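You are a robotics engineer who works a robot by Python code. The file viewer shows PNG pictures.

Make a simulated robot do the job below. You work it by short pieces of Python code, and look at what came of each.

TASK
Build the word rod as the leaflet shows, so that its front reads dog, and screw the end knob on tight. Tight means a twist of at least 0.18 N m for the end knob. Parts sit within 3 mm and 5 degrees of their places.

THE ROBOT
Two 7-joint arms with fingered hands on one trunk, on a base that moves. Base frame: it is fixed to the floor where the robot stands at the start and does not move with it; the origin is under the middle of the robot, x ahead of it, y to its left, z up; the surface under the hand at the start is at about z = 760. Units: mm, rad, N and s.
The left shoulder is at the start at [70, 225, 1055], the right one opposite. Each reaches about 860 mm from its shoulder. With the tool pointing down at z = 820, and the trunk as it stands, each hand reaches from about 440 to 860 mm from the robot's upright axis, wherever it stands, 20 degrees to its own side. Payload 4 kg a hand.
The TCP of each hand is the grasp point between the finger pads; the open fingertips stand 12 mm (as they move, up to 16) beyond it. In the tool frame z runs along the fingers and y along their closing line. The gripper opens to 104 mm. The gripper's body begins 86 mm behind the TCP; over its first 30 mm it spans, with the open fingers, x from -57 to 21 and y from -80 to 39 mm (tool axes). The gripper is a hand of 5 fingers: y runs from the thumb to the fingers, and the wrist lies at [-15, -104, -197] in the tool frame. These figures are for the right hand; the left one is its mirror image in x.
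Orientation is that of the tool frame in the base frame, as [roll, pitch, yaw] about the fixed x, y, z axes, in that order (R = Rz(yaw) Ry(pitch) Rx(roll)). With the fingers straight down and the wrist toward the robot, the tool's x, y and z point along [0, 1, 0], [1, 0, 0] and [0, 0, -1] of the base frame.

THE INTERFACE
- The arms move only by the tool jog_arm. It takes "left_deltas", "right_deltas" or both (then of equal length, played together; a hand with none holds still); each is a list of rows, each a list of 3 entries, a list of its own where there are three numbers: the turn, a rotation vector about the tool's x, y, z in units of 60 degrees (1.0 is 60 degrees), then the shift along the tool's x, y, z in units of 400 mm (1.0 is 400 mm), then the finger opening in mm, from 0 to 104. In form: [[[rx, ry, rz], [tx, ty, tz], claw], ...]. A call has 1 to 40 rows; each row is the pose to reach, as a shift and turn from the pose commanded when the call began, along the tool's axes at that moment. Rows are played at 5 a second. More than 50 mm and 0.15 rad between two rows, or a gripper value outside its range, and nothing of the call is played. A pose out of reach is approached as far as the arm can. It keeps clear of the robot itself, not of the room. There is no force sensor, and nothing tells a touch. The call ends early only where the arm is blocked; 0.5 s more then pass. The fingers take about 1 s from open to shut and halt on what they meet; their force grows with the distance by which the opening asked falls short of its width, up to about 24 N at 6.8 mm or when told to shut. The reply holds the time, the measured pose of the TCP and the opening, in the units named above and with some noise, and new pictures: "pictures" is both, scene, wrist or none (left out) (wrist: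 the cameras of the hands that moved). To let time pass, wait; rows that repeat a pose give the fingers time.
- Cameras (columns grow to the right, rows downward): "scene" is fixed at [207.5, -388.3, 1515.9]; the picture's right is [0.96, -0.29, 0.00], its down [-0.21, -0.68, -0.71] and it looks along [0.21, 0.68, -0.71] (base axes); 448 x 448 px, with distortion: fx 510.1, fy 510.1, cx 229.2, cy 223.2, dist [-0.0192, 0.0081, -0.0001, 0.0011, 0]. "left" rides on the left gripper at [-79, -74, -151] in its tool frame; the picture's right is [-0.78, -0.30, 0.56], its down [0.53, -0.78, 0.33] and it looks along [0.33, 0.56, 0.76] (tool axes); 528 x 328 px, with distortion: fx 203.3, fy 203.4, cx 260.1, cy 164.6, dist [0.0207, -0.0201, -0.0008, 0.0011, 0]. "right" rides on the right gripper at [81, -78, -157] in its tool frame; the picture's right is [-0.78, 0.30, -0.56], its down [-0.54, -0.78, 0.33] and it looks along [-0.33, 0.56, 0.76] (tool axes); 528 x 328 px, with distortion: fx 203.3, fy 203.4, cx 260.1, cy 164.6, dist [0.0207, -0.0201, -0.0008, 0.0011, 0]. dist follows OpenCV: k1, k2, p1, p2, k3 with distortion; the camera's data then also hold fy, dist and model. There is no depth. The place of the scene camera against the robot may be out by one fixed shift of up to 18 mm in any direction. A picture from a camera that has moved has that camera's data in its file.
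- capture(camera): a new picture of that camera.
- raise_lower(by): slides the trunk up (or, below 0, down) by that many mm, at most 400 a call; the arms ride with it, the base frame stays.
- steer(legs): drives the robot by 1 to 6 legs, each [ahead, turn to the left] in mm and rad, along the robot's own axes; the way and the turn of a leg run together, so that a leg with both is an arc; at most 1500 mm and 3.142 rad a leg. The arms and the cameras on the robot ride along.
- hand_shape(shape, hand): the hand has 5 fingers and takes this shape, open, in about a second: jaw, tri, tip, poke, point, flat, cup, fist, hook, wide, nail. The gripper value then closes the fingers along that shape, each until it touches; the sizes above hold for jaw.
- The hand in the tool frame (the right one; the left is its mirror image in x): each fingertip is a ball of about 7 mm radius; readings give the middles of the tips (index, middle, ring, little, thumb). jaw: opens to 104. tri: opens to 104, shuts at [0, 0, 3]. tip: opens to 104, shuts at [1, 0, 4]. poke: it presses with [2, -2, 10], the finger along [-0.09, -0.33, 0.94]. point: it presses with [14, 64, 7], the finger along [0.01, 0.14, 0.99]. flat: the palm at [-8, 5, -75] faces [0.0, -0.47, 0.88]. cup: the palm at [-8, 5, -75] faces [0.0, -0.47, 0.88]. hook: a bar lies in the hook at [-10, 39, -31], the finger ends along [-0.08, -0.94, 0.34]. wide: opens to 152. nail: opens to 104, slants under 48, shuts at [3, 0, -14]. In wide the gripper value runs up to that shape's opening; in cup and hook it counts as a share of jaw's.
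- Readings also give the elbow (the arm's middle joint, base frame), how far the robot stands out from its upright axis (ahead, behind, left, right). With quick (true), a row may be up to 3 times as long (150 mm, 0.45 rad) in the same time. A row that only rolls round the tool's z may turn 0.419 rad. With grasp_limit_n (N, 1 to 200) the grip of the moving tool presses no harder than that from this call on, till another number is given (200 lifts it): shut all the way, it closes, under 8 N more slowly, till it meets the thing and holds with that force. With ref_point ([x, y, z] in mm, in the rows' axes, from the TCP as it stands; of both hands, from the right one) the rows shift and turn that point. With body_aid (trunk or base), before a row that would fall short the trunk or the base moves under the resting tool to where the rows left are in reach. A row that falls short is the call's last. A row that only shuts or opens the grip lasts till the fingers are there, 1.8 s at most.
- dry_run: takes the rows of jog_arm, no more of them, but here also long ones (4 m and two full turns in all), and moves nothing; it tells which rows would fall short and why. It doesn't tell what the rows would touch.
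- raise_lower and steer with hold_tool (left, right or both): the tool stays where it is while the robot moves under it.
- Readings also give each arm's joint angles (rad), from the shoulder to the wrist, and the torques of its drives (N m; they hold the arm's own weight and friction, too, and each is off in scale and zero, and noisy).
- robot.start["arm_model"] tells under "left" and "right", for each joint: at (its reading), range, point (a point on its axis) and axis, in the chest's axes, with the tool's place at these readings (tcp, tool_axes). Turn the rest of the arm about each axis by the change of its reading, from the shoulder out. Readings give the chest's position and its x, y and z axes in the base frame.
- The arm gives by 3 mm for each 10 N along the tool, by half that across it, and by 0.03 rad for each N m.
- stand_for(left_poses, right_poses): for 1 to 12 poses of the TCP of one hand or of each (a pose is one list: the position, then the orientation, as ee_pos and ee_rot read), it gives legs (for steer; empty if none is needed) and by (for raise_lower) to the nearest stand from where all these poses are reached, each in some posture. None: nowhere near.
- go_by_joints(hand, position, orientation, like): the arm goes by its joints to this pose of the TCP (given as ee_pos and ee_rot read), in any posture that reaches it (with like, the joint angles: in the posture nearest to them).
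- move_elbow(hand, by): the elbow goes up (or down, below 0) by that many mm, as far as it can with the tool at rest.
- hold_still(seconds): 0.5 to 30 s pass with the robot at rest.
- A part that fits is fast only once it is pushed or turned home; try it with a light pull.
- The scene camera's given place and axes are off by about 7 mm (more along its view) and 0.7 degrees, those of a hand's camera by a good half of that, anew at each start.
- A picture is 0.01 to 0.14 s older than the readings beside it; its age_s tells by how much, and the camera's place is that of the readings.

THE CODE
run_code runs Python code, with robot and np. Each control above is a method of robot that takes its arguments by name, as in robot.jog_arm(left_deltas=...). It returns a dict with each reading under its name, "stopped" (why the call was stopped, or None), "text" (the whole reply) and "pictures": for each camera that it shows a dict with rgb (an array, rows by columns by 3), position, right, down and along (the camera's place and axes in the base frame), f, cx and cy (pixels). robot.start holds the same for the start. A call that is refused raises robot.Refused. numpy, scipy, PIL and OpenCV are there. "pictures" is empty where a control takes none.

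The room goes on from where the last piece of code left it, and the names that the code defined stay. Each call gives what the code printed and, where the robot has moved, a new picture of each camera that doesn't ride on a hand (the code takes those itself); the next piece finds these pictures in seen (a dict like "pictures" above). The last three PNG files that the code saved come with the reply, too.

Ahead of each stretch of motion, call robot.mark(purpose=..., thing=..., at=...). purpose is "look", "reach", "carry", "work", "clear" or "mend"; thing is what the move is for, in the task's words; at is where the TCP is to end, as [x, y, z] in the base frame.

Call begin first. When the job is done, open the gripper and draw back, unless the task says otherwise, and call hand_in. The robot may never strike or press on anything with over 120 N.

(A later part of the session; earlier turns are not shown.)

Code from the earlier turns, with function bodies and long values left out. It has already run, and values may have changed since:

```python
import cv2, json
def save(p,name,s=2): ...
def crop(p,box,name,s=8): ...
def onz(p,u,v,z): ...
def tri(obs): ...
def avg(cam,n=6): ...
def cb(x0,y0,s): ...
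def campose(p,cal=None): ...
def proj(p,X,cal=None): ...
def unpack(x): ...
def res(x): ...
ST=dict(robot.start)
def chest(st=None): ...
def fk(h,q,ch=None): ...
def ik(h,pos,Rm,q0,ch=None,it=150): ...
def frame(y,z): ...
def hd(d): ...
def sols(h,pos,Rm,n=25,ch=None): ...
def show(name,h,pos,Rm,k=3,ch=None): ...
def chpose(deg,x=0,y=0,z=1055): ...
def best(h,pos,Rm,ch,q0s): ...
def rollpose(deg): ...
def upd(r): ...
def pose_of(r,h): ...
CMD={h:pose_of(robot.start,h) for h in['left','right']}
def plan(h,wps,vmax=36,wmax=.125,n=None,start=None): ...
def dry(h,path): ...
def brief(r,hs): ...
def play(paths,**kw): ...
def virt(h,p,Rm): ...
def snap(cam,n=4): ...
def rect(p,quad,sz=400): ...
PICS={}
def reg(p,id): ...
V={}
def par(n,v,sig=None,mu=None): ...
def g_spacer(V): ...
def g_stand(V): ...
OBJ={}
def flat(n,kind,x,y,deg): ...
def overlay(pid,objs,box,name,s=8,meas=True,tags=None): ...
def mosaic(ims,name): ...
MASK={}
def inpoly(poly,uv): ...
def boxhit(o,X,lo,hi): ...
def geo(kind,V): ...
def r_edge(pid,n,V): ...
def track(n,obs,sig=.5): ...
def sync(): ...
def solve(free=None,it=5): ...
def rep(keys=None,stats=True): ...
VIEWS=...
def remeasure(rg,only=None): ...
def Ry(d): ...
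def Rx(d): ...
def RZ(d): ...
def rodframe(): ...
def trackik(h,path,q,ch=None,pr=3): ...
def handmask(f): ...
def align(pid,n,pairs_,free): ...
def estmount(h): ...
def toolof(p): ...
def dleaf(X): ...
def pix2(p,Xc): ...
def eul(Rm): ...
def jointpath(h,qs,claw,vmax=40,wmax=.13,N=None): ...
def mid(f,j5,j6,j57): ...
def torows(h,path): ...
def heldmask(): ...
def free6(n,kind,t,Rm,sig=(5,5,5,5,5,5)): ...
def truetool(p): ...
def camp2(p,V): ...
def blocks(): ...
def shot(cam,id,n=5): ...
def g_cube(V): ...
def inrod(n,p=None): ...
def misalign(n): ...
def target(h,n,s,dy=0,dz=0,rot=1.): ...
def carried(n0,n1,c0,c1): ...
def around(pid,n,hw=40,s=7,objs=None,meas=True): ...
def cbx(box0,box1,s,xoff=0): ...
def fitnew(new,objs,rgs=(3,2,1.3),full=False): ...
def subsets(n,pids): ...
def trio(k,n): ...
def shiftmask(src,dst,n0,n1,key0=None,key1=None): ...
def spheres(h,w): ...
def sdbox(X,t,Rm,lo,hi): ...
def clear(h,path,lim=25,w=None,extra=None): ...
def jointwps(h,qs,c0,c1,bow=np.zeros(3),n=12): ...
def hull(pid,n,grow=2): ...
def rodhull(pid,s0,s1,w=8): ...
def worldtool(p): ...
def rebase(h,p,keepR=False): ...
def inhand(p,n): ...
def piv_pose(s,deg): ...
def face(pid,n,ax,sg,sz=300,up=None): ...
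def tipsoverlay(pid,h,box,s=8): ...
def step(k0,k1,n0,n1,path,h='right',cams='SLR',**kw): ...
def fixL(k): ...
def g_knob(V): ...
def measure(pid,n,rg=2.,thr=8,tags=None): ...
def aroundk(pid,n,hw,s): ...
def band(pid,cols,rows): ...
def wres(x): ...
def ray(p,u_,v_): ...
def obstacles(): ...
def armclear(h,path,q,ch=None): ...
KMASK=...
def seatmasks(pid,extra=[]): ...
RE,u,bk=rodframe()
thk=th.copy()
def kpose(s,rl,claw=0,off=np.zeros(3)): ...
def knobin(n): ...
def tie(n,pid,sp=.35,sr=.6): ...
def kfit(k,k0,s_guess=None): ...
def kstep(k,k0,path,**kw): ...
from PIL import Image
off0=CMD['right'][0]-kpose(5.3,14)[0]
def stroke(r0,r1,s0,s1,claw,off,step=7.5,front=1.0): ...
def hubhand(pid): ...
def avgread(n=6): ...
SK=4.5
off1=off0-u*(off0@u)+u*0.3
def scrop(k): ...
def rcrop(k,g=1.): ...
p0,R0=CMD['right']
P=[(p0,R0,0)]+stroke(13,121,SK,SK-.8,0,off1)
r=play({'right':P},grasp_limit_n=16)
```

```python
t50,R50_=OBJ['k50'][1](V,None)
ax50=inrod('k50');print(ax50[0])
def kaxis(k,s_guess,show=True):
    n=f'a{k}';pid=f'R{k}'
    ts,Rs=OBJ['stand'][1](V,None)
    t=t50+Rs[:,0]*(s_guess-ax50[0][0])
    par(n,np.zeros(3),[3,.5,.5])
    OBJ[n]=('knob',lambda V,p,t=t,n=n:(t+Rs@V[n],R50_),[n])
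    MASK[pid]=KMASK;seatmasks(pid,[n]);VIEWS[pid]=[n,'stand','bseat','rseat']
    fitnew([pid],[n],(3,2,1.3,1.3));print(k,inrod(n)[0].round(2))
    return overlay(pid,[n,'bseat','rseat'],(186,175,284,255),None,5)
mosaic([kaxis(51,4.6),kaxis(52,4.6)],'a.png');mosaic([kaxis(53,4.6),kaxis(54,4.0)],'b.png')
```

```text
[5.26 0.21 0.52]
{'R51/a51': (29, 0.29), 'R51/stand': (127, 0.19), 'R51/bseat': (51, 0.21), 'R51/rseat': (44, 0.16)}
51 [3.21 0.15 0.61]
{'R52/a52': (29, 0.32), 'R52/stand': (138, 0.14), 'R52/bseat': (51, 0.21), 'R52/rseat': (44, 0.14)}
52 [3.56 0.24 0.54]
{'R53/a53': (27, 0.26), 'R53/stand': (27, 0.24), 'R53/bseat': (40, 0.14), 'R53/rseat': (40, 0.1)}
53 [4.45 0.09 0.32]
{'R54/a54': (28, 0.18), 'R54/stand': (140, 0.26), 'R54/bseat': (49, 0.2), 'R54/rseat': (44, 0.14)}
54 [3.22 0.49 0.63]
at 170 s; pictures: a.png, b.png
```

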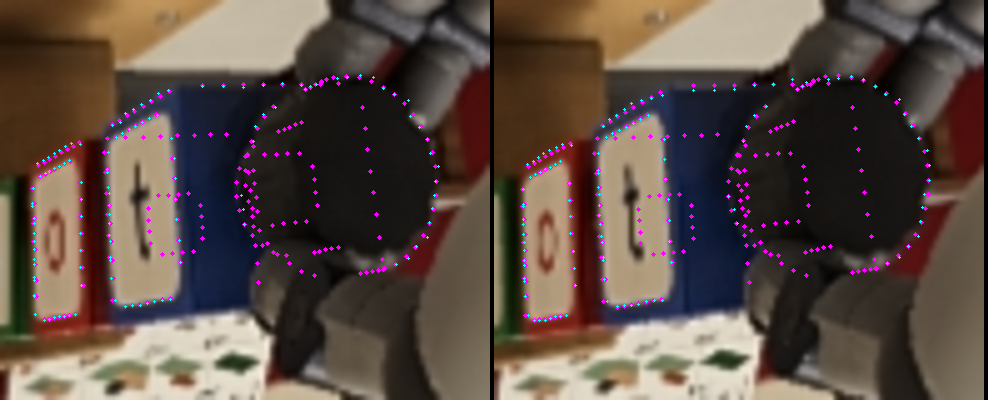

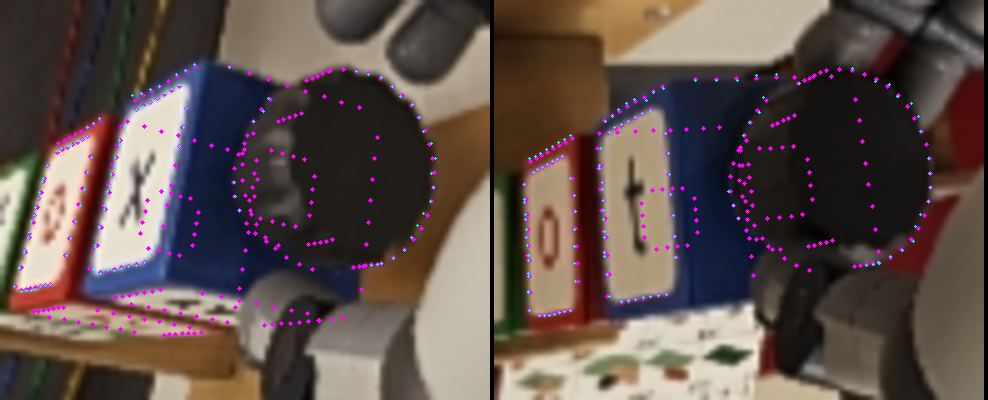

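```python
def cycle(k,s,lim=16,lo=15,hi=121,adv=.4,r0=121):
    p0,R0=CMD['right']
    back=stroke(r0,lo,s,s,47,off1,step=8.2)
    back[-2]=(back[-2][0],back[-2][1],45);back[-1]=(back[-1][0],back[-1][1],41)
    P=[(p0,R0,47)]+back+[(back[-1][0],back[-1][1],0)]+stroke(lo,hi,s,s-adv,0,off1,step=8.)
    robot.mark(purpose='work',thing='end knob',at=P[-1][0].round().tolist())
    r=play({'right':P},grasp_limit_n=lim)
    print(r['right_fingertips'],r['right_joint torques'])
    trio(k,None);print(hubhand(f'R{k}'))
    return r
off1=off1+np.array([0,0,.6])
r=cycle(55,3.8)
im=kaxis(55,3.)
mosaic([scrop(k) for k in('S52','S54','S55')],'a.png')
mosaic([rcrop(k,.6) for k in('R54','R55')],'b.png')
```

```text
t 178.9 stopped None
right [455.7 204.5 846.6] err [-1.1   0.28  1.65] deg [ 0.12 -0.09  0.03] w 26.4 q [0.77, 0.387, -0.721, 1.588, -1.435, 1.438, -0.407] elb [388.9, -221.9, 849.2]
[[8.6, 16.9, 3.0], [-8.7, 17.3, 3.2], [-25.2, -4.1, -65.2], [-36.4, -4.5, -69.6], [-0.2, -23.1, 3.4]] [14.37, -0.07, 4.31, 3.86, 1.11, 0.43, 0.15]
[4.31 0.66 0.06]
{'R55/a55': (25, 0.34), 'R55/stand': (144, 0.15), 'R55/bseat': (50, 0.21), 'R55/rseat': (44, 0.14)}
55 [3.5  0.33 0.56]
at 179 s; pictures: scene, a.png, b.png
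```

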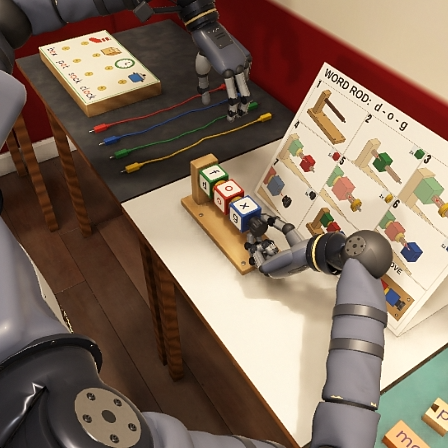

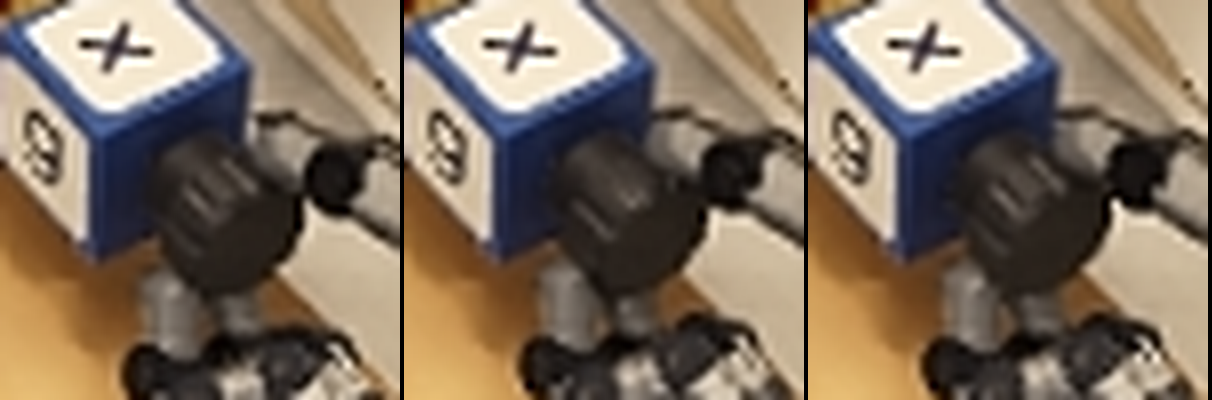

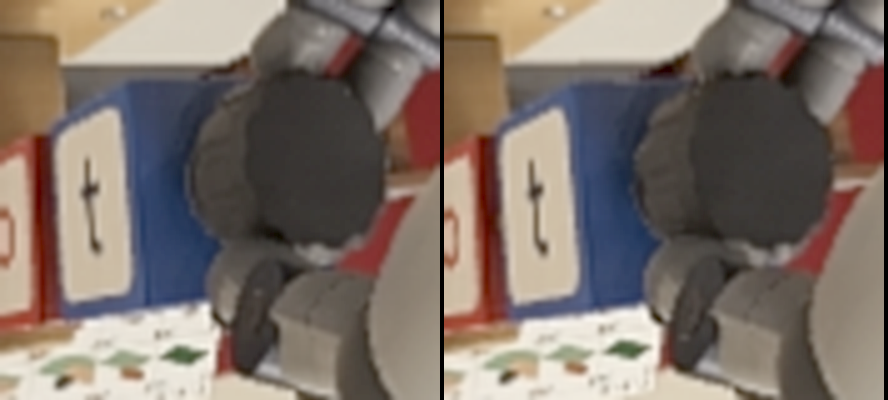

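```python
from scipy.ndimage import map_coordinates,gaussian_filter
from scipy.optimize import least_squares
def regis(a,b,pts_,sig=.6):
    A=np.stack([gaussian_filter(PICS[a]['rgb'][...,c].astype(float),sig) for c in range(3)]);B=np.stack([gaussian_filter(PICS[b]['rgb'][...,c].astype(float),sig) for c in range(3)])
    x,y=pts_.T
    def f(p): return np.concatenate([p[2]*map_coordinates(B[c],[y+p[1],x+p[0]],order=3)+p[3]-map_coordinates(A[c],[y,x],order=3) for c in range(3)])
    s=least_squares(f,[0,0,1,0],loss='soft_l1',f_scale=3);return s.x[:2],np.sqrt(np.mean(s.fun**2))
def polypts(poly):
    m=np.zeros((448,528),np.uint8);cv2.fillPoly(m,[np.int32(np.round(poly))],1);y,x=np.nonzero(m);return np.c_[x,y].astype(float)
kS=polypts([(251,224),(256,220),(261,222),(265,227),(268.5,229),(265,234.5),(259,238),(255,236),(252,233),(249.5,230)])
cS=polypts([(234,203),(245,197),(258,205),(246,213),(241,222),(240,230),(233,224)])
tk=OBJ['k50'][1](V,None)[0];ds=pj(PICS['S52'],np.array([tk+u*18,tk+u*19]),V);ds=ds[1]-ds[0];print(ds)
for b in('S51','S53','S54','S55'):
    k_,e=regis('S52',b,kS);c_,e2=regis('S52',b,cS);print(b,k_,e,c_,e2,(k_-c_)@ds/(ds@ds))
kR=polypts([(232,208),(236,199),(244,196),(256,198),(268,203),(275,204),(276,216),(272,222),(258,220),(244,220),(234,220)])
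cR=polypts([(200,205),(222,190),(228,190),(228,240),(200,243)])
ds=pj(PICS['R52'],np.array([tk+u*18,tk+u*19]),V);ds=ds[1]-ds[0];print(ds)
for b in('R51','R54','R55'):
    k_,e=regis('R52',b,kR);c_,e2=regis('R52',b,cR);print(b,k_,e,c_,e2)
mosaic([np.array(Image.fromarray(PICS[k]['rgb'][100:135,295:335]).resize((400,350),Image.LANCZOS)) for k in('L50','L52','L55')],'a.png')
```

```text
[0.33 0.34]
S51 [-0.03  0.01] 1.4219002191931065 [-0. -0.] 0.4372661623275371 -0.02004525832675822
S53 [ 0.2  -0.12] 12.019429272541363 [-0. -0.] 0.7910690126425246 0.1039661416037729
S54 [ 0.11 -0.22] 9.390400486826778 [ 0. -0.] 0.4792470180455662 -0.1736763660894734
S55 [-0.17 -0.27] 2.8052895835413594 [ 0. -0.] 0.45002786422554253 -0.652362060163336
[ 0.61 -0.18]
R51 [0.49 0.93] 2.318907402298796 [ 0.53 -0.09] 6.133902425302079
R54 [ 1.01 -1.17] 3.6282162483559794 [ 0.58 -1.08] 5.478817615399613
R55 [ 1.4  -2.58] 4.10731476548444 [ 0.86 -0.89] 6.914723788414585
at 179 s; pictures: a.png
```

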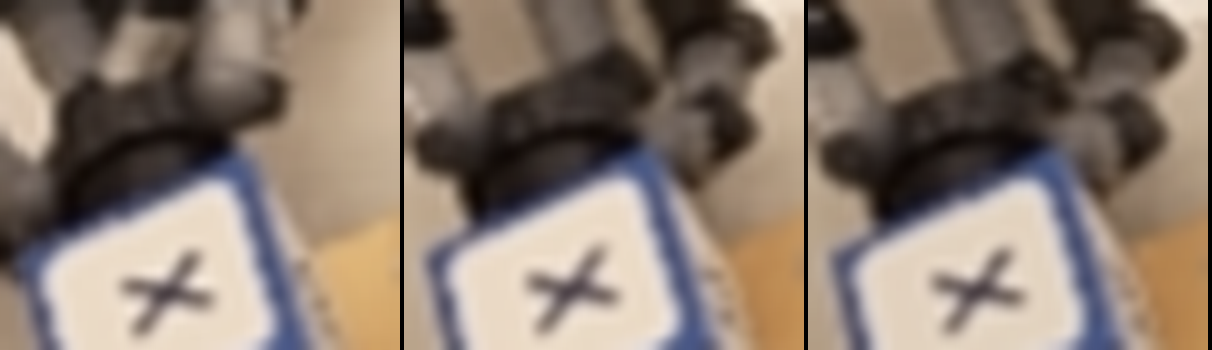

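```python
dS=np.array([.33,.34])
def adv(b,a='S52'):
    k_,e=regis(a,b,kS);print(a,b,k_.round(2),round(e,1),'advance',round(float(k_@dS/(dS@dS)),2))
for k,s in((56,3.6),(57,3.3)):
    r=cycle(k,s,adv=.3);adv(f'S{k}');adv(f'S{k}','S54')
mosaic([scrop(k) for k in('S55','S56','S57')],'a.png')
mosaic([rcrop(k,.6) for k in('R55','R56','R57')],'b.png')
```

```text
t 187.6 stopped None
right [455.7 204.5 846.2] err [-1.07  0.18  1.25] deg [-0.04 -0.07  0.12] w 23.2 q [0.766, 0.377, -0.709, 1.583, -1.443, 1.454, -0.405] elb [388.8, -218.6, 844.8]
[[7.5, 16.9, 4.1], [-10.0, 17.1, 4.9], [-24.7, -4.4, -65.1], [-37.6, -6.2, -70.7], [-0.2, -23.1, 3.4]] [15.31, -0.17, 5.11, 3.48, 0.67, -0.12, 0.06]
[ 2.52 -0.01 -0.62]
S52 S56 [-0.12 -0.44] 8.7 advance -0.84
S54 S56 [-0.17 -0.3 ] 3.1 advance -0.69
t 196.1 stopped None
right [456.2 204.4 845.8] err [-0.49 -0.21  0.85] deg [0.09 0.02 0.26] w 23.7 q [0.768, 0.377, -0.71, 1.58, -1.44, 1.452, -0.412] elb [388.8, -218.6, 844.8]
[[8.5, 17.4, 3.5], [-9.2, 17.4, 4.2], [-24.9, -5.1, -65.5], [-36.9, -5.6, -70.6], [-0.2, -23.1, 3.4]] [13.62, -0.13, 4.41, 3.71, 0.7, 0.19, 0.11]
[4.23 0.48 0.25]
S52 S57 [-0.44 -0.4 ] 2.6 advance -1.24
S54 S57 [-0.31 -0.35] 8.8 advance -0.98
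at 196 s; pictures: scene, a.png, b.png
```

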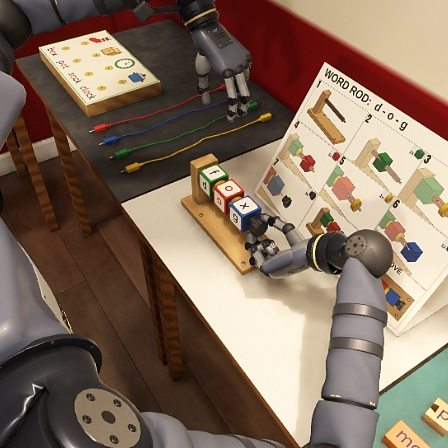

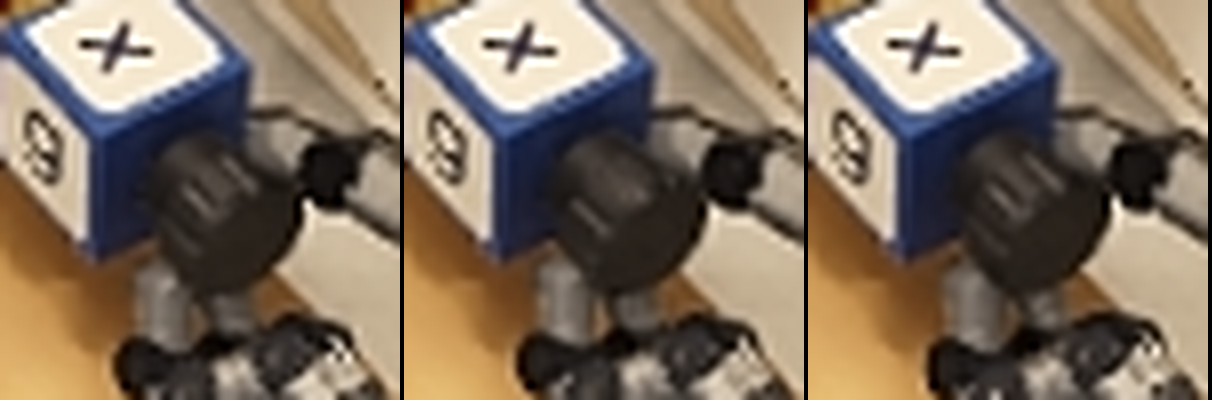

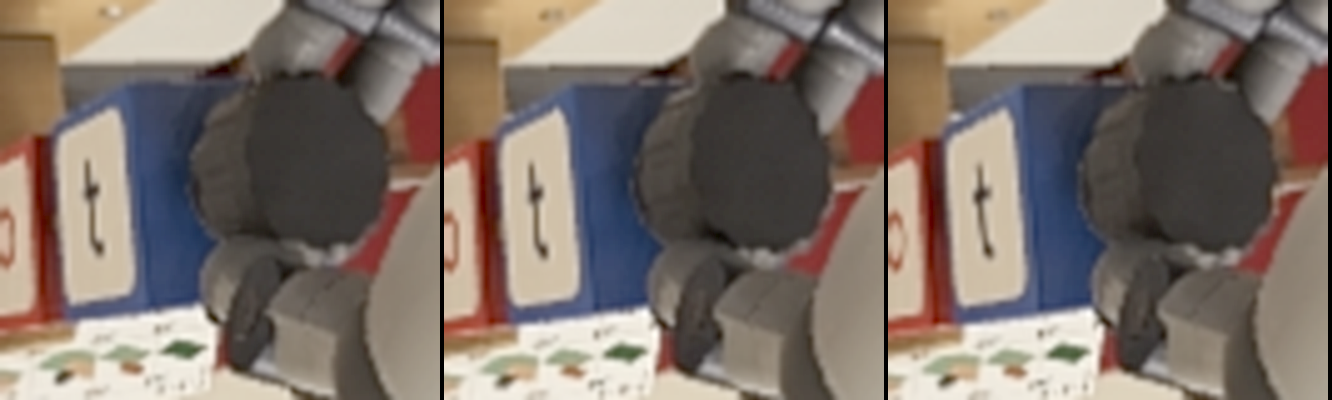

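```python
def adv(b,a):
    k_,e=regis(a,b,kS);d=float(k_@dS/(dS@dS));print(a,b,k_.round(2),round(e,1),'advance',round(d,2));return d,e
def run(lst):
    for k,s in lst:
        r=cycle(k,s,adv=.3);d,e=adv(f'S{k}',f'S{k-2}');adv(f'S{k}',f'S{k-1}')
        if d>-.45 or e>5 or r['right_joint torques'][6]>.35: print('changed');break
    mosaic([scrop(f'S{j}') for j in(k-2,k-1,k)],'a.png')
    mosaic([rcrop(f'R{j}',.6) for j in(k-2,k-1,k)],'b.png')
run(((58,3.0),(59,2.7)))
```

```text
t 205.1 stopped None
right [454.4 205.5 845.6] err [-2.2   0.61  0.65] deg [-0.09 -0.09 -0.02] w 23.7 q [0.77, 0.382, -0.721, 1.587, -1.44, 1.44, -0.403] elb [391.1, -222.0, 848.8]
[[10.2, 14.5, 4.2], [-9.0, 16.7, 3.9], [-26.6, -4.5, -66.3], [-37.0, -5.8, -70.9], [-0.3, -23.9, 3.3]] [15.52, -0.11, 6.29, 4.88, 1.41, -0.1, 0.01]
[ 1.62  1.12 -0.52]
S56 S58 [-0.27 -0.15] 2.9 advance -0.62
S57 S58 [-0.02 -0.06] 8.2 advance -0.13
t 214.1 stopped None
right [455.5 206.9 845.8] err [-1.02  1.72  0.85] deg [ 0.24  0.19 -0.14] w 24.5 q [0.771, 0.386, -0.724, 1.583, -1.431, 1.435, -0.41] elb [389.5, -222.4, 845.6]
[[9.1, 16.7, 4.5], [-8.7, 18.5, 4.1], [-24.5, -5.4, -65.4], [-36.5, -6.5, -69.7], [-0.1, -23.2, 2.9]] [14.57, -0.54, 4.85, 4.02, 0.86, -0.16, 0.14]
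[3.4  1.72 0.82]
S57 S59 [-0.19 -0.21] 1.7 advance -0.61
S58 S59 [-0.22  0.12] 8.7 advance -0.15
at 214 s; pictures: scene, a.png, b.png
```

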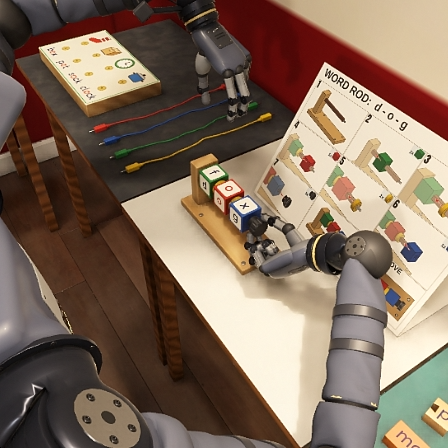

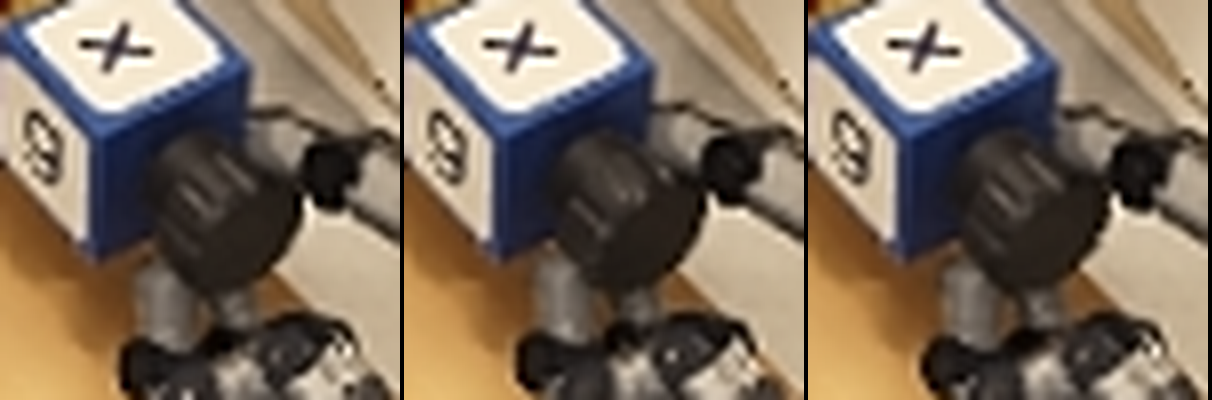

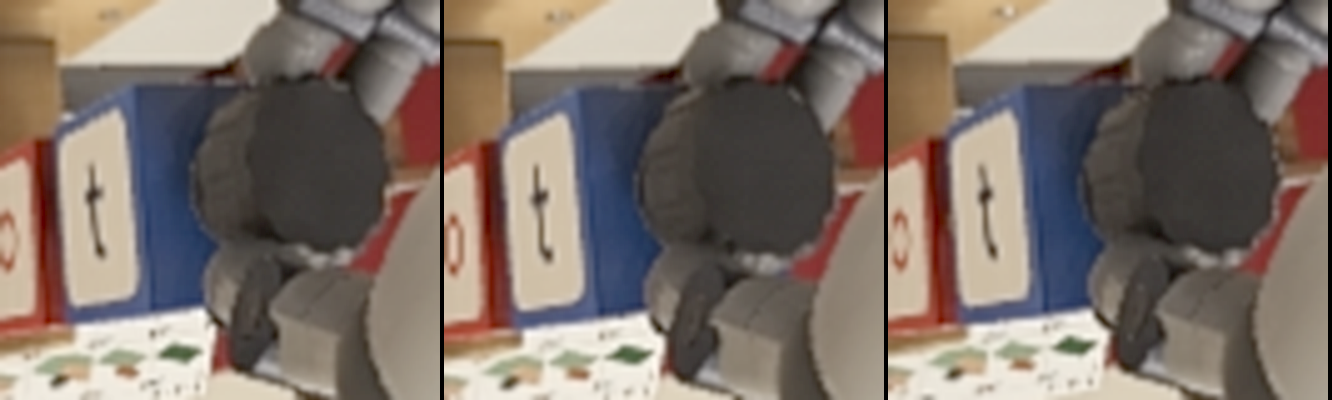

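```python
run(((60,2.4),(61,2.1)))
```

```text
t 223.0 stopped None
right [455.9 205.2 845.5] err [-0.54 -0.27  0.55] deg [ 0.07 -0.28 -0.02] w 25.4 q [0.766, 0.379, -0.714, 1.587, -1.445, 1.445, -0.405] elb [387.0, -220.8, 843.8]
[[8.9, 15.7, 4.1], [-8.4, 16.9, 3.8], [-25.2, -4.3, -66.0], [-36.8, -5.3, -70.3], [-1.0, -24.4, 3.3]] [15.53, -0.5, 4.92, 3.18, 0.76, -0.22, 0.21]
[ 1.9   1.21 -0.15]
S58 S60 [-0.27 -0.03] 3.9 advance -0.43
S59 S60 [ 0.01 -0.11] 8.5 advance -0.14
changed
at 223 s; pictures: scene, a.png, b.png
```

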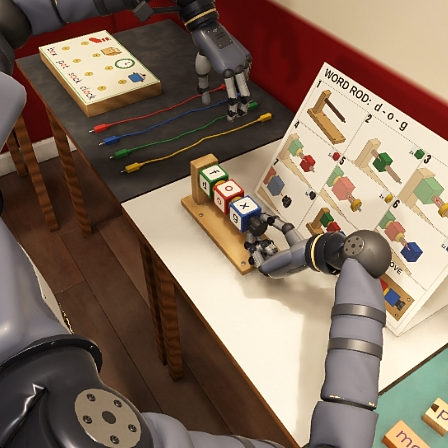

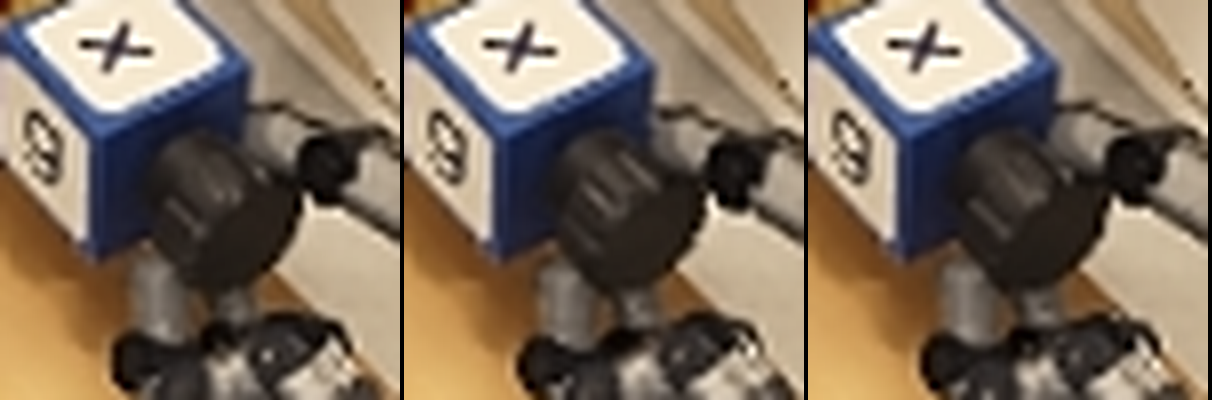

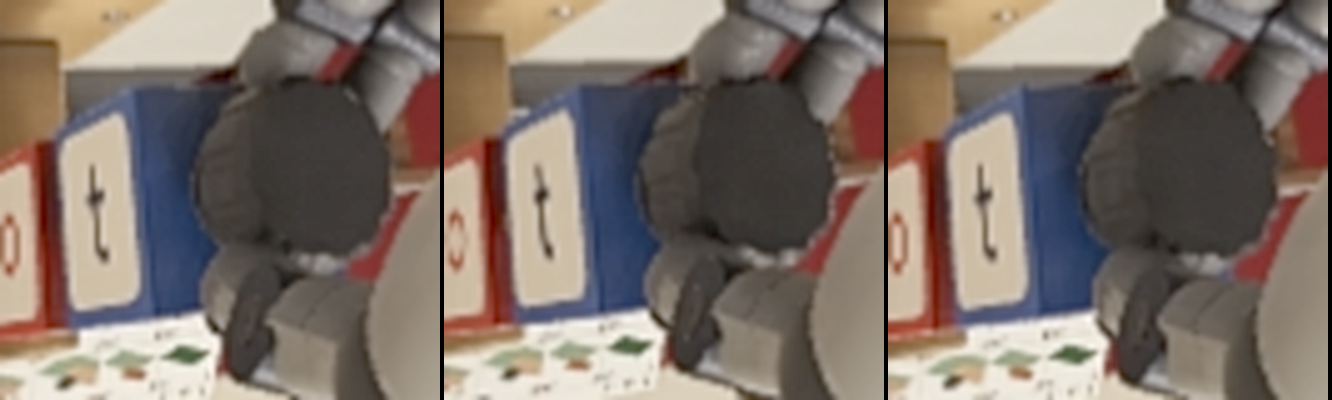

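```python
run(((61,2.1),(62,1.8)))
```

```text
t 231.7 stopped None
right [455.  205.3 846.4] err [-1.36 -0.46  1.45] deg [ 0.2  -0.01 -0.14] w 27.1 q [0.768, 0.379, -0.717, 1.587, -1.44, 1.44, -0.405] elb [389.9, -221.1, 846.2]
[[8.5, 16.8, 2.4], [-9.0, 17.8, 2.7], [-25.1, -3.6, -65.4], [-37.4, -4.6, -71.2], [-0.2, -23.0, 2.3]] [15.73, -0.2, 5.42, 3.22, 0.36, -0.73, 0.16]
[2.63 0.11 0.15]
S59 S61 [-0.37  0.12] 6.2 advance -0.37
S60 S61 [ 0.14 -0.43] 8.2 advance -0.45
changed
at 232 s; pictures: scene, a.png, b.png
```

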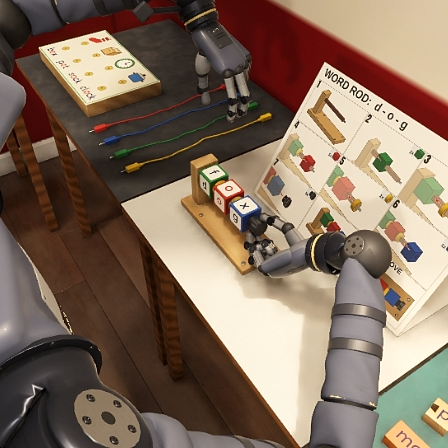

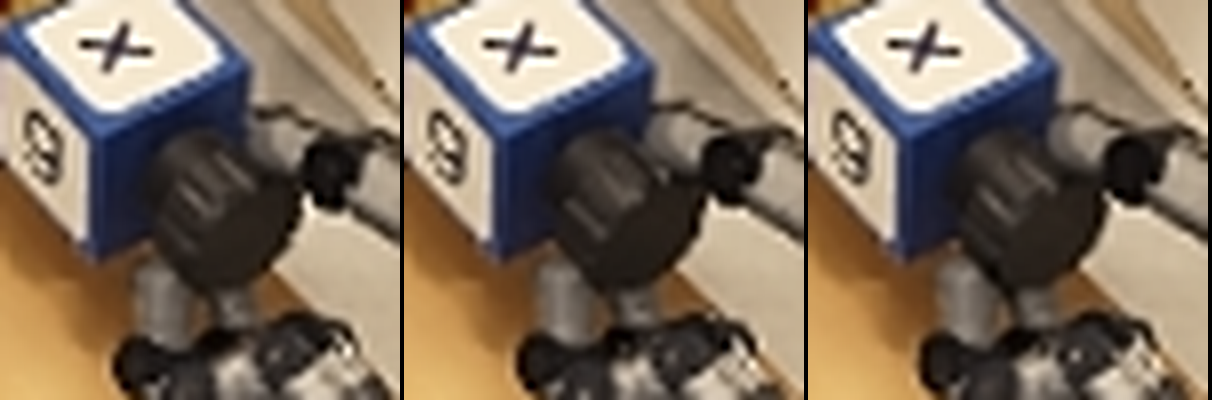

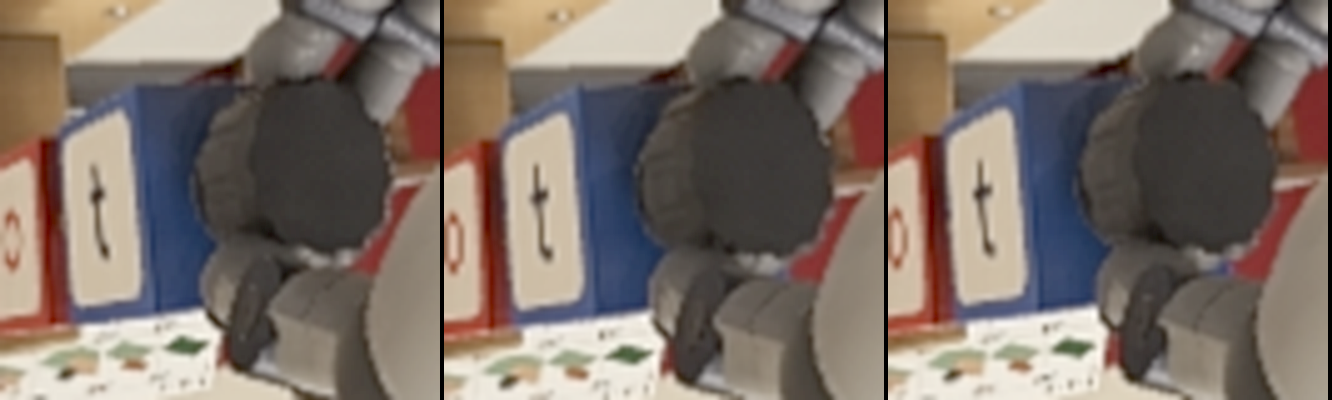

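```python
def hist(k):
    for j in range(52,k):
        if j==53: continue
        k_,e=regis(f'S{j}',f'S{k}',kS)
        if e<5: print('   vs',j,k_.round(2),round(e,1),'advance',round(float(k_@dS/(dS@dS)),2))
hist(60);print();hist(61)
r=cycle(62,1.8,adv=.3);hist(62)
k=62
mosaic([scrop(f'S{j}') for j in(k-2,k-1,k)],'a.png')
mosaic([rcrop(f'R{j}',.6) for j in(k-2,k-1,k)],'b.png')
```

```text
vs 54 [-0.66 -0.46] 4.1 advance -1.67
   vs 56 [-0.51 -0.16] 3.8 advance -0.99
   vs 58 [-0.27 -0.03] 3.9 advance -0.43

t 240.5 stopped None
right [454.6 206.1 846.4] err [-1.67  0.05  1.45] deg [-0.04 -0.07  0.29] w 24.1 q [0.775, 0.38, -0.724, 1.581, -1.435, 1.443, -0.405] elb [393.2, -221.8, 848.0]
[[8.4, 17.1, 4.3], [-9.3, 18.3, 4.4], [-25.0, -5.2, -65.2], [-36.2, -5.5, -70.2], [0.7, -23.9, 3.2]] [17.21, 0.78, 6.88, 3.03, 0.61, -0.86, 0.23]
[ 0.51  0.03 -0.39]
   vs 60 [-0.34 -0.02] 4.2 advance -0.53
at 240 s; pictures: scene, a.png, b.png
```

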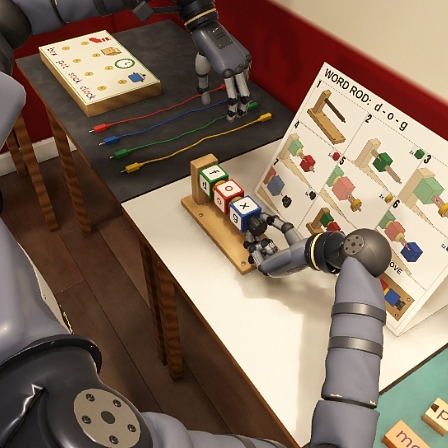

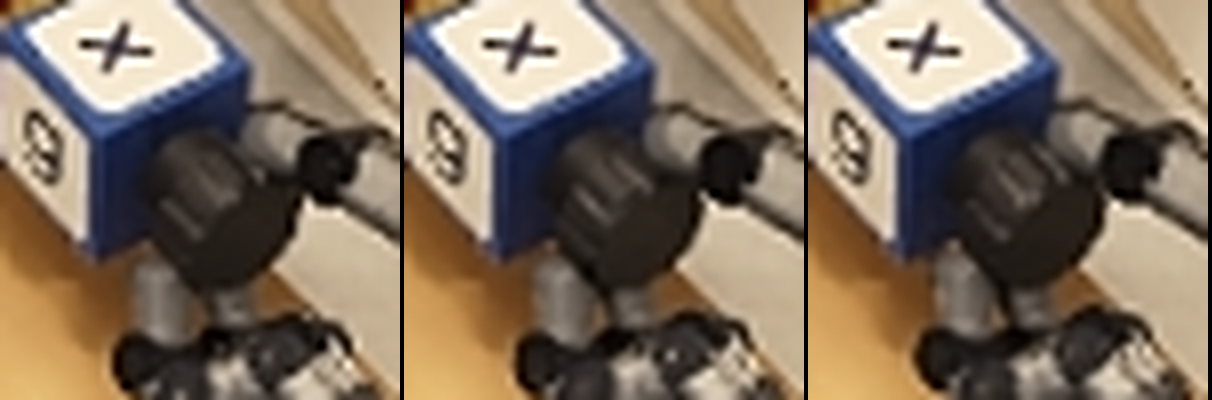

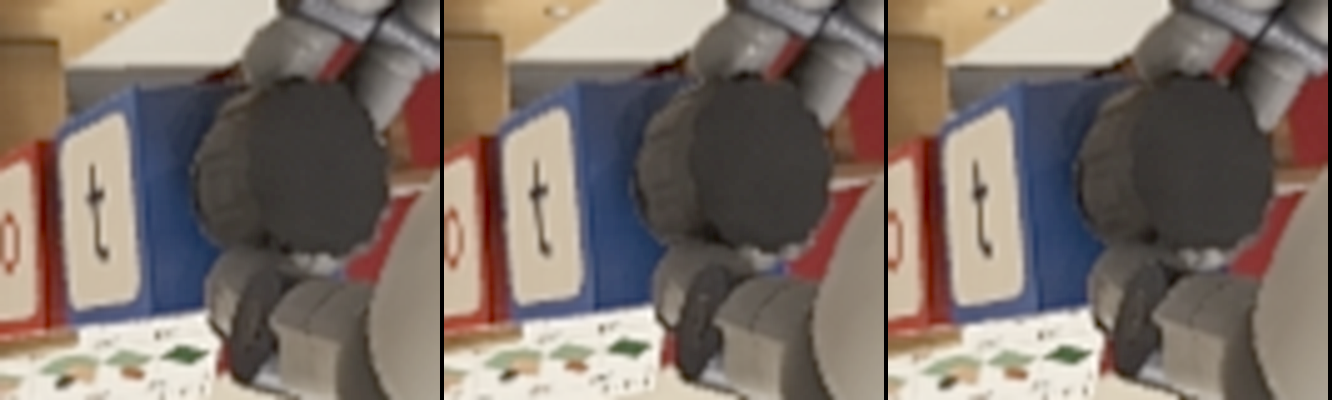

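```python
def look3(k):
    mosaic([scrop(f'S{j}') for j in(k-2,k-1,k)],'a.png')
    mosaic([rcrop(f'R{j}',.6) for j in(k-2,k-1,k)],'b.png')
r=cycle(63,1.5,adv=.5);hist(63);look3(63)
```

```text
t 248.9 stopped None
right [455.1 206.2 846.7] err [-1.04 -0.33  1.75] deg [ 0.15 -0.02 -0.11] w 24.5 q [0.775, 0.384, -0.726, 1.587, -1.433, 1.435, -0.405] elb [388.3, -218.8, 846.7]
[[9.2, 16.6, 4.4], [-8.1, 17.9, 3.3], [-24.4, -3.9, -65.9], [-36.8, -5.0, -71.0], [-0.3, -22.6, 2.7]] [15.02, -0.92, 4.7, 2.8, 0.35, -0.48, 0.19]
[1.28 0.28 1.79]
   vs 61 [-0.26 -0.18] 2.7 advance -0.65
at 249 s; pictures: scene, a.png, b.png
```

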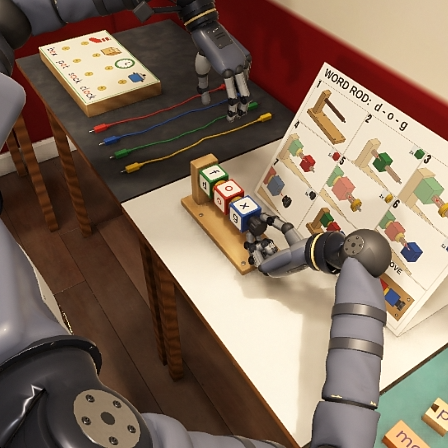

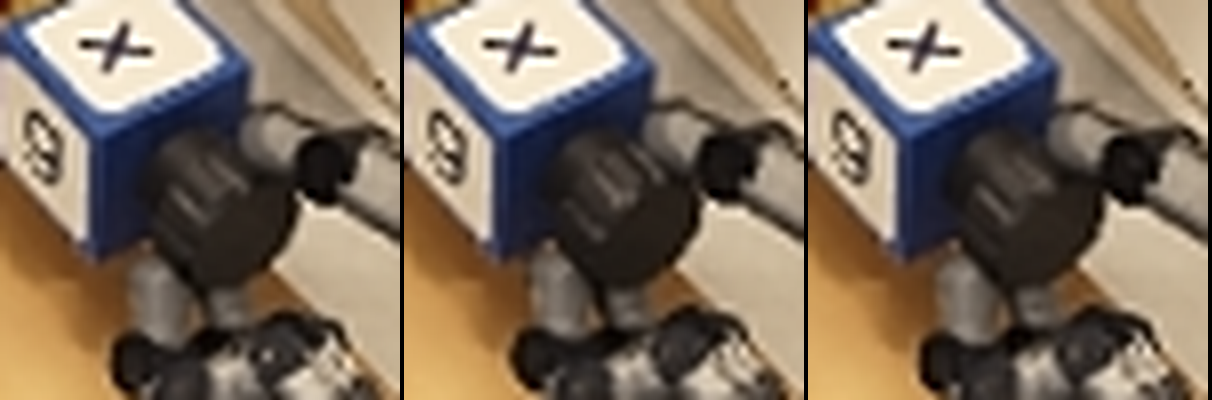

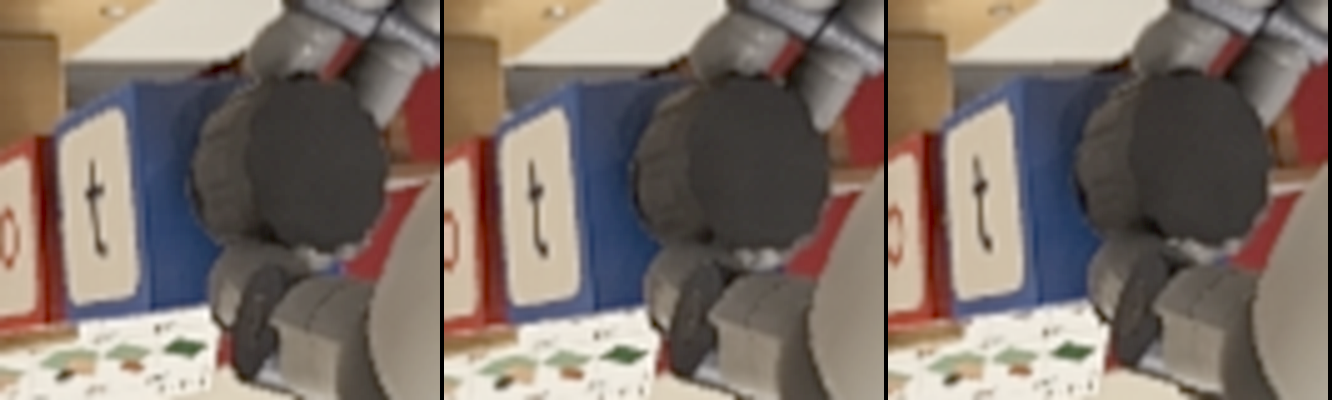

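```python
r=cycle(64,1.2,adv=.4);hist(64);look3(64)
```

```text
t 257.8 stopped None
right [455.3 206.7 845.5] err [-0.78 -0.02  0.55] deg [-0.17  0.19 -0.08] w 25.4 q [0.768, 0.375, -0.716, 1.581, -1.443, 1.447, -0.403] elb [390.7, -218.7, 842.6]
[[9.2, 16.0, 2.6], [-8.2, 16.4, 3.4], [-24.4, -3.9, -65.9], [-36.8, -5.0, -71.0], [0.2, -24.0, 3.5]] [15.59, -0.59, 4.28, 5.03, 1.4, 0.59, 0.08]
[ 1.36  2.04 -2.95]
   vs 62 [-0.32 -0.13] 4.8 advance -0.67
at 258 s; pictures: scene, a.png, b.png
```

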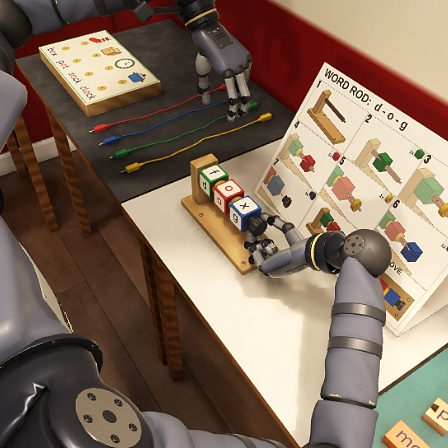

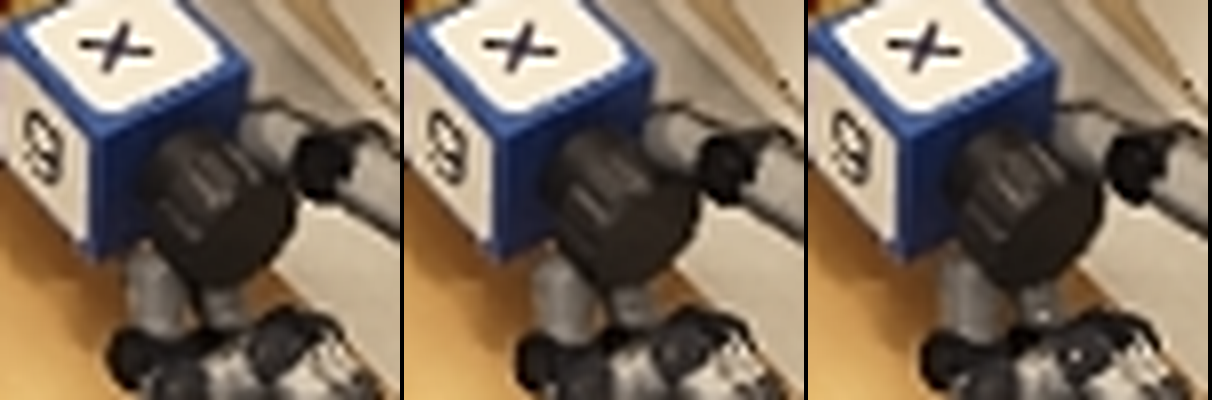

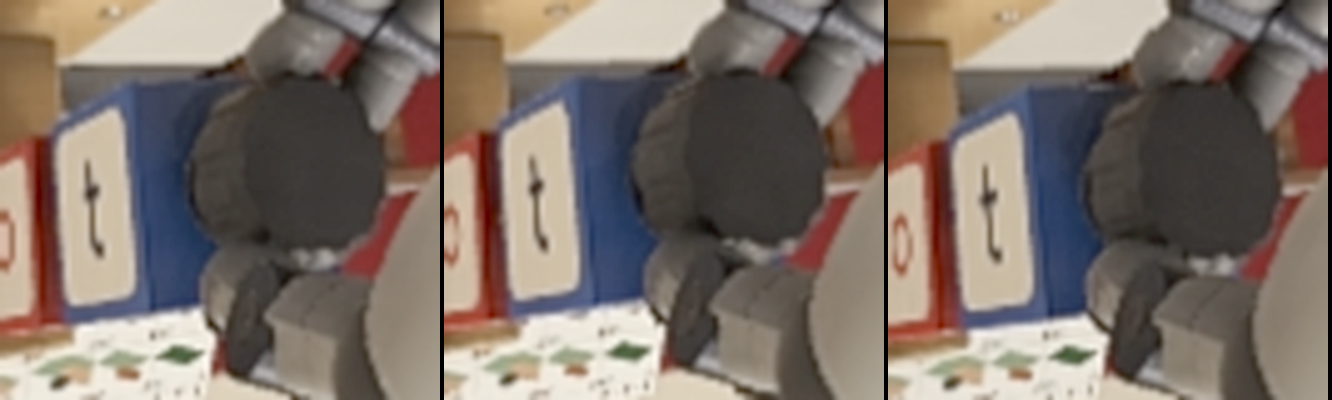

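```python
r=cycle(65,1.0,adv=.3);hist(65);look3(65)
```

```text
t 267.2 stopped None
right [456.6 206.9 845.2] err [0.55 0.08 0.25] deg [-0.1  -0.21 -0.11] w 22.6 q [0.771, 0.379, -0.723, 1.585, -1.442, 1.44, -0.403] elb [389.9, -221.0, 846.9]
[[8.7, 14.9, 4.3], [-10.7, 17.2, 4.7], [-24.9, -4.9, -65.3], [-36.6, -6.1, -70.3], [-0.2, -24.0, 2.3]] [16.84, -0.09, 6.03, 4.84, 1.01, -0.93, 0.01]
[ 1.99  0.8  -2.12]
   vs 61 [-0.42 -0.35] 4.6 advance -1.15
   vs 63 [-0.16 -0.17] 3.8 advance -0.5
at 267 s; pictures: scene, a.png, b.png
```

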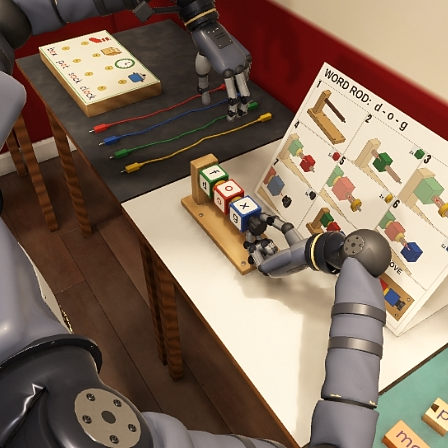

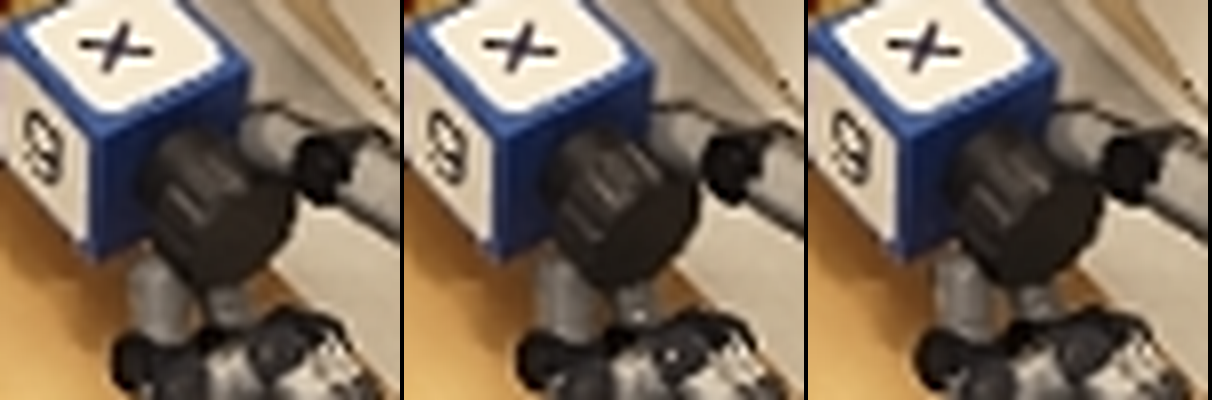

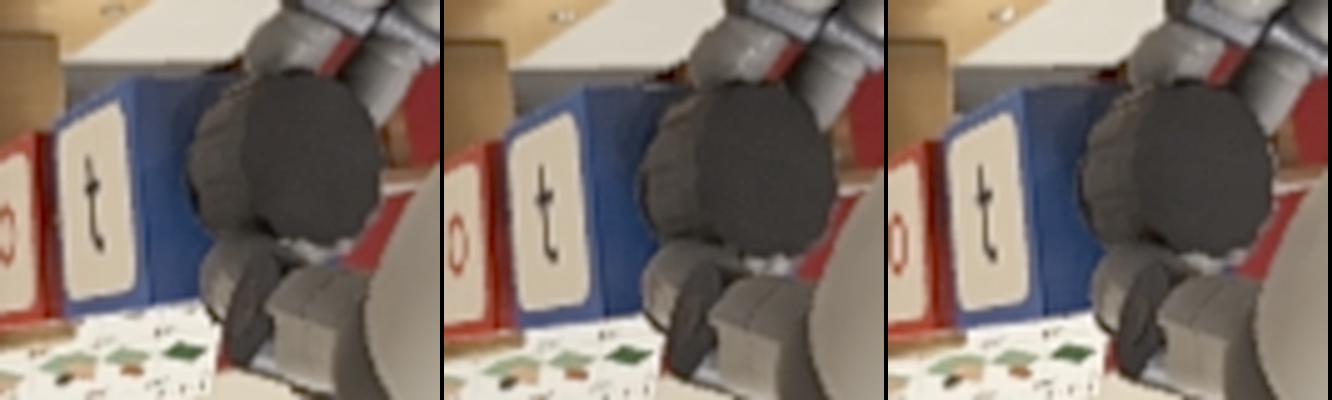

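```python
r=cycle(66,0.8,adv=.3);hist(66);look3(66)
```

```text
t 276.3 stopped None
right [454.8 206.2 845.1] err [-1.2  -0.81  0.15] deg [-0.1  -0.21 -0.05] w 25.0 q [0.771, 0.38, -0.726, 1.587, -1.442, 1.436, -0.405] elb [392.0, -221.4, 849.1]
[[8.8, 16.1, 3.7], [-8.7, 17.7, 4.7], [-25.1, -3.7, -64.8], [-37.4, -4.8, -70.8], [-0.2, -24.1, 2.7]] [17.13, -1.41, 5.65, 4.8, 1.59, -0.59, 0.08]
[ 1.16  1.51 -2.  ]
   vs 52 [-1.06 -1.52] 4.9 advance -3.86
   vs 55 [-0.9  -1.27] 5.0 advance -3.26
   vs 57 [-0.63 -1.15] 4.8 advance -2.68
   vs 59 [-0.48 -0.86] 4.6 advance -2.0
   vs 64 [-0.32 -0.04] 3.9 advance -0.54
at 276 s; pictures: scene, a.png, b.png
```

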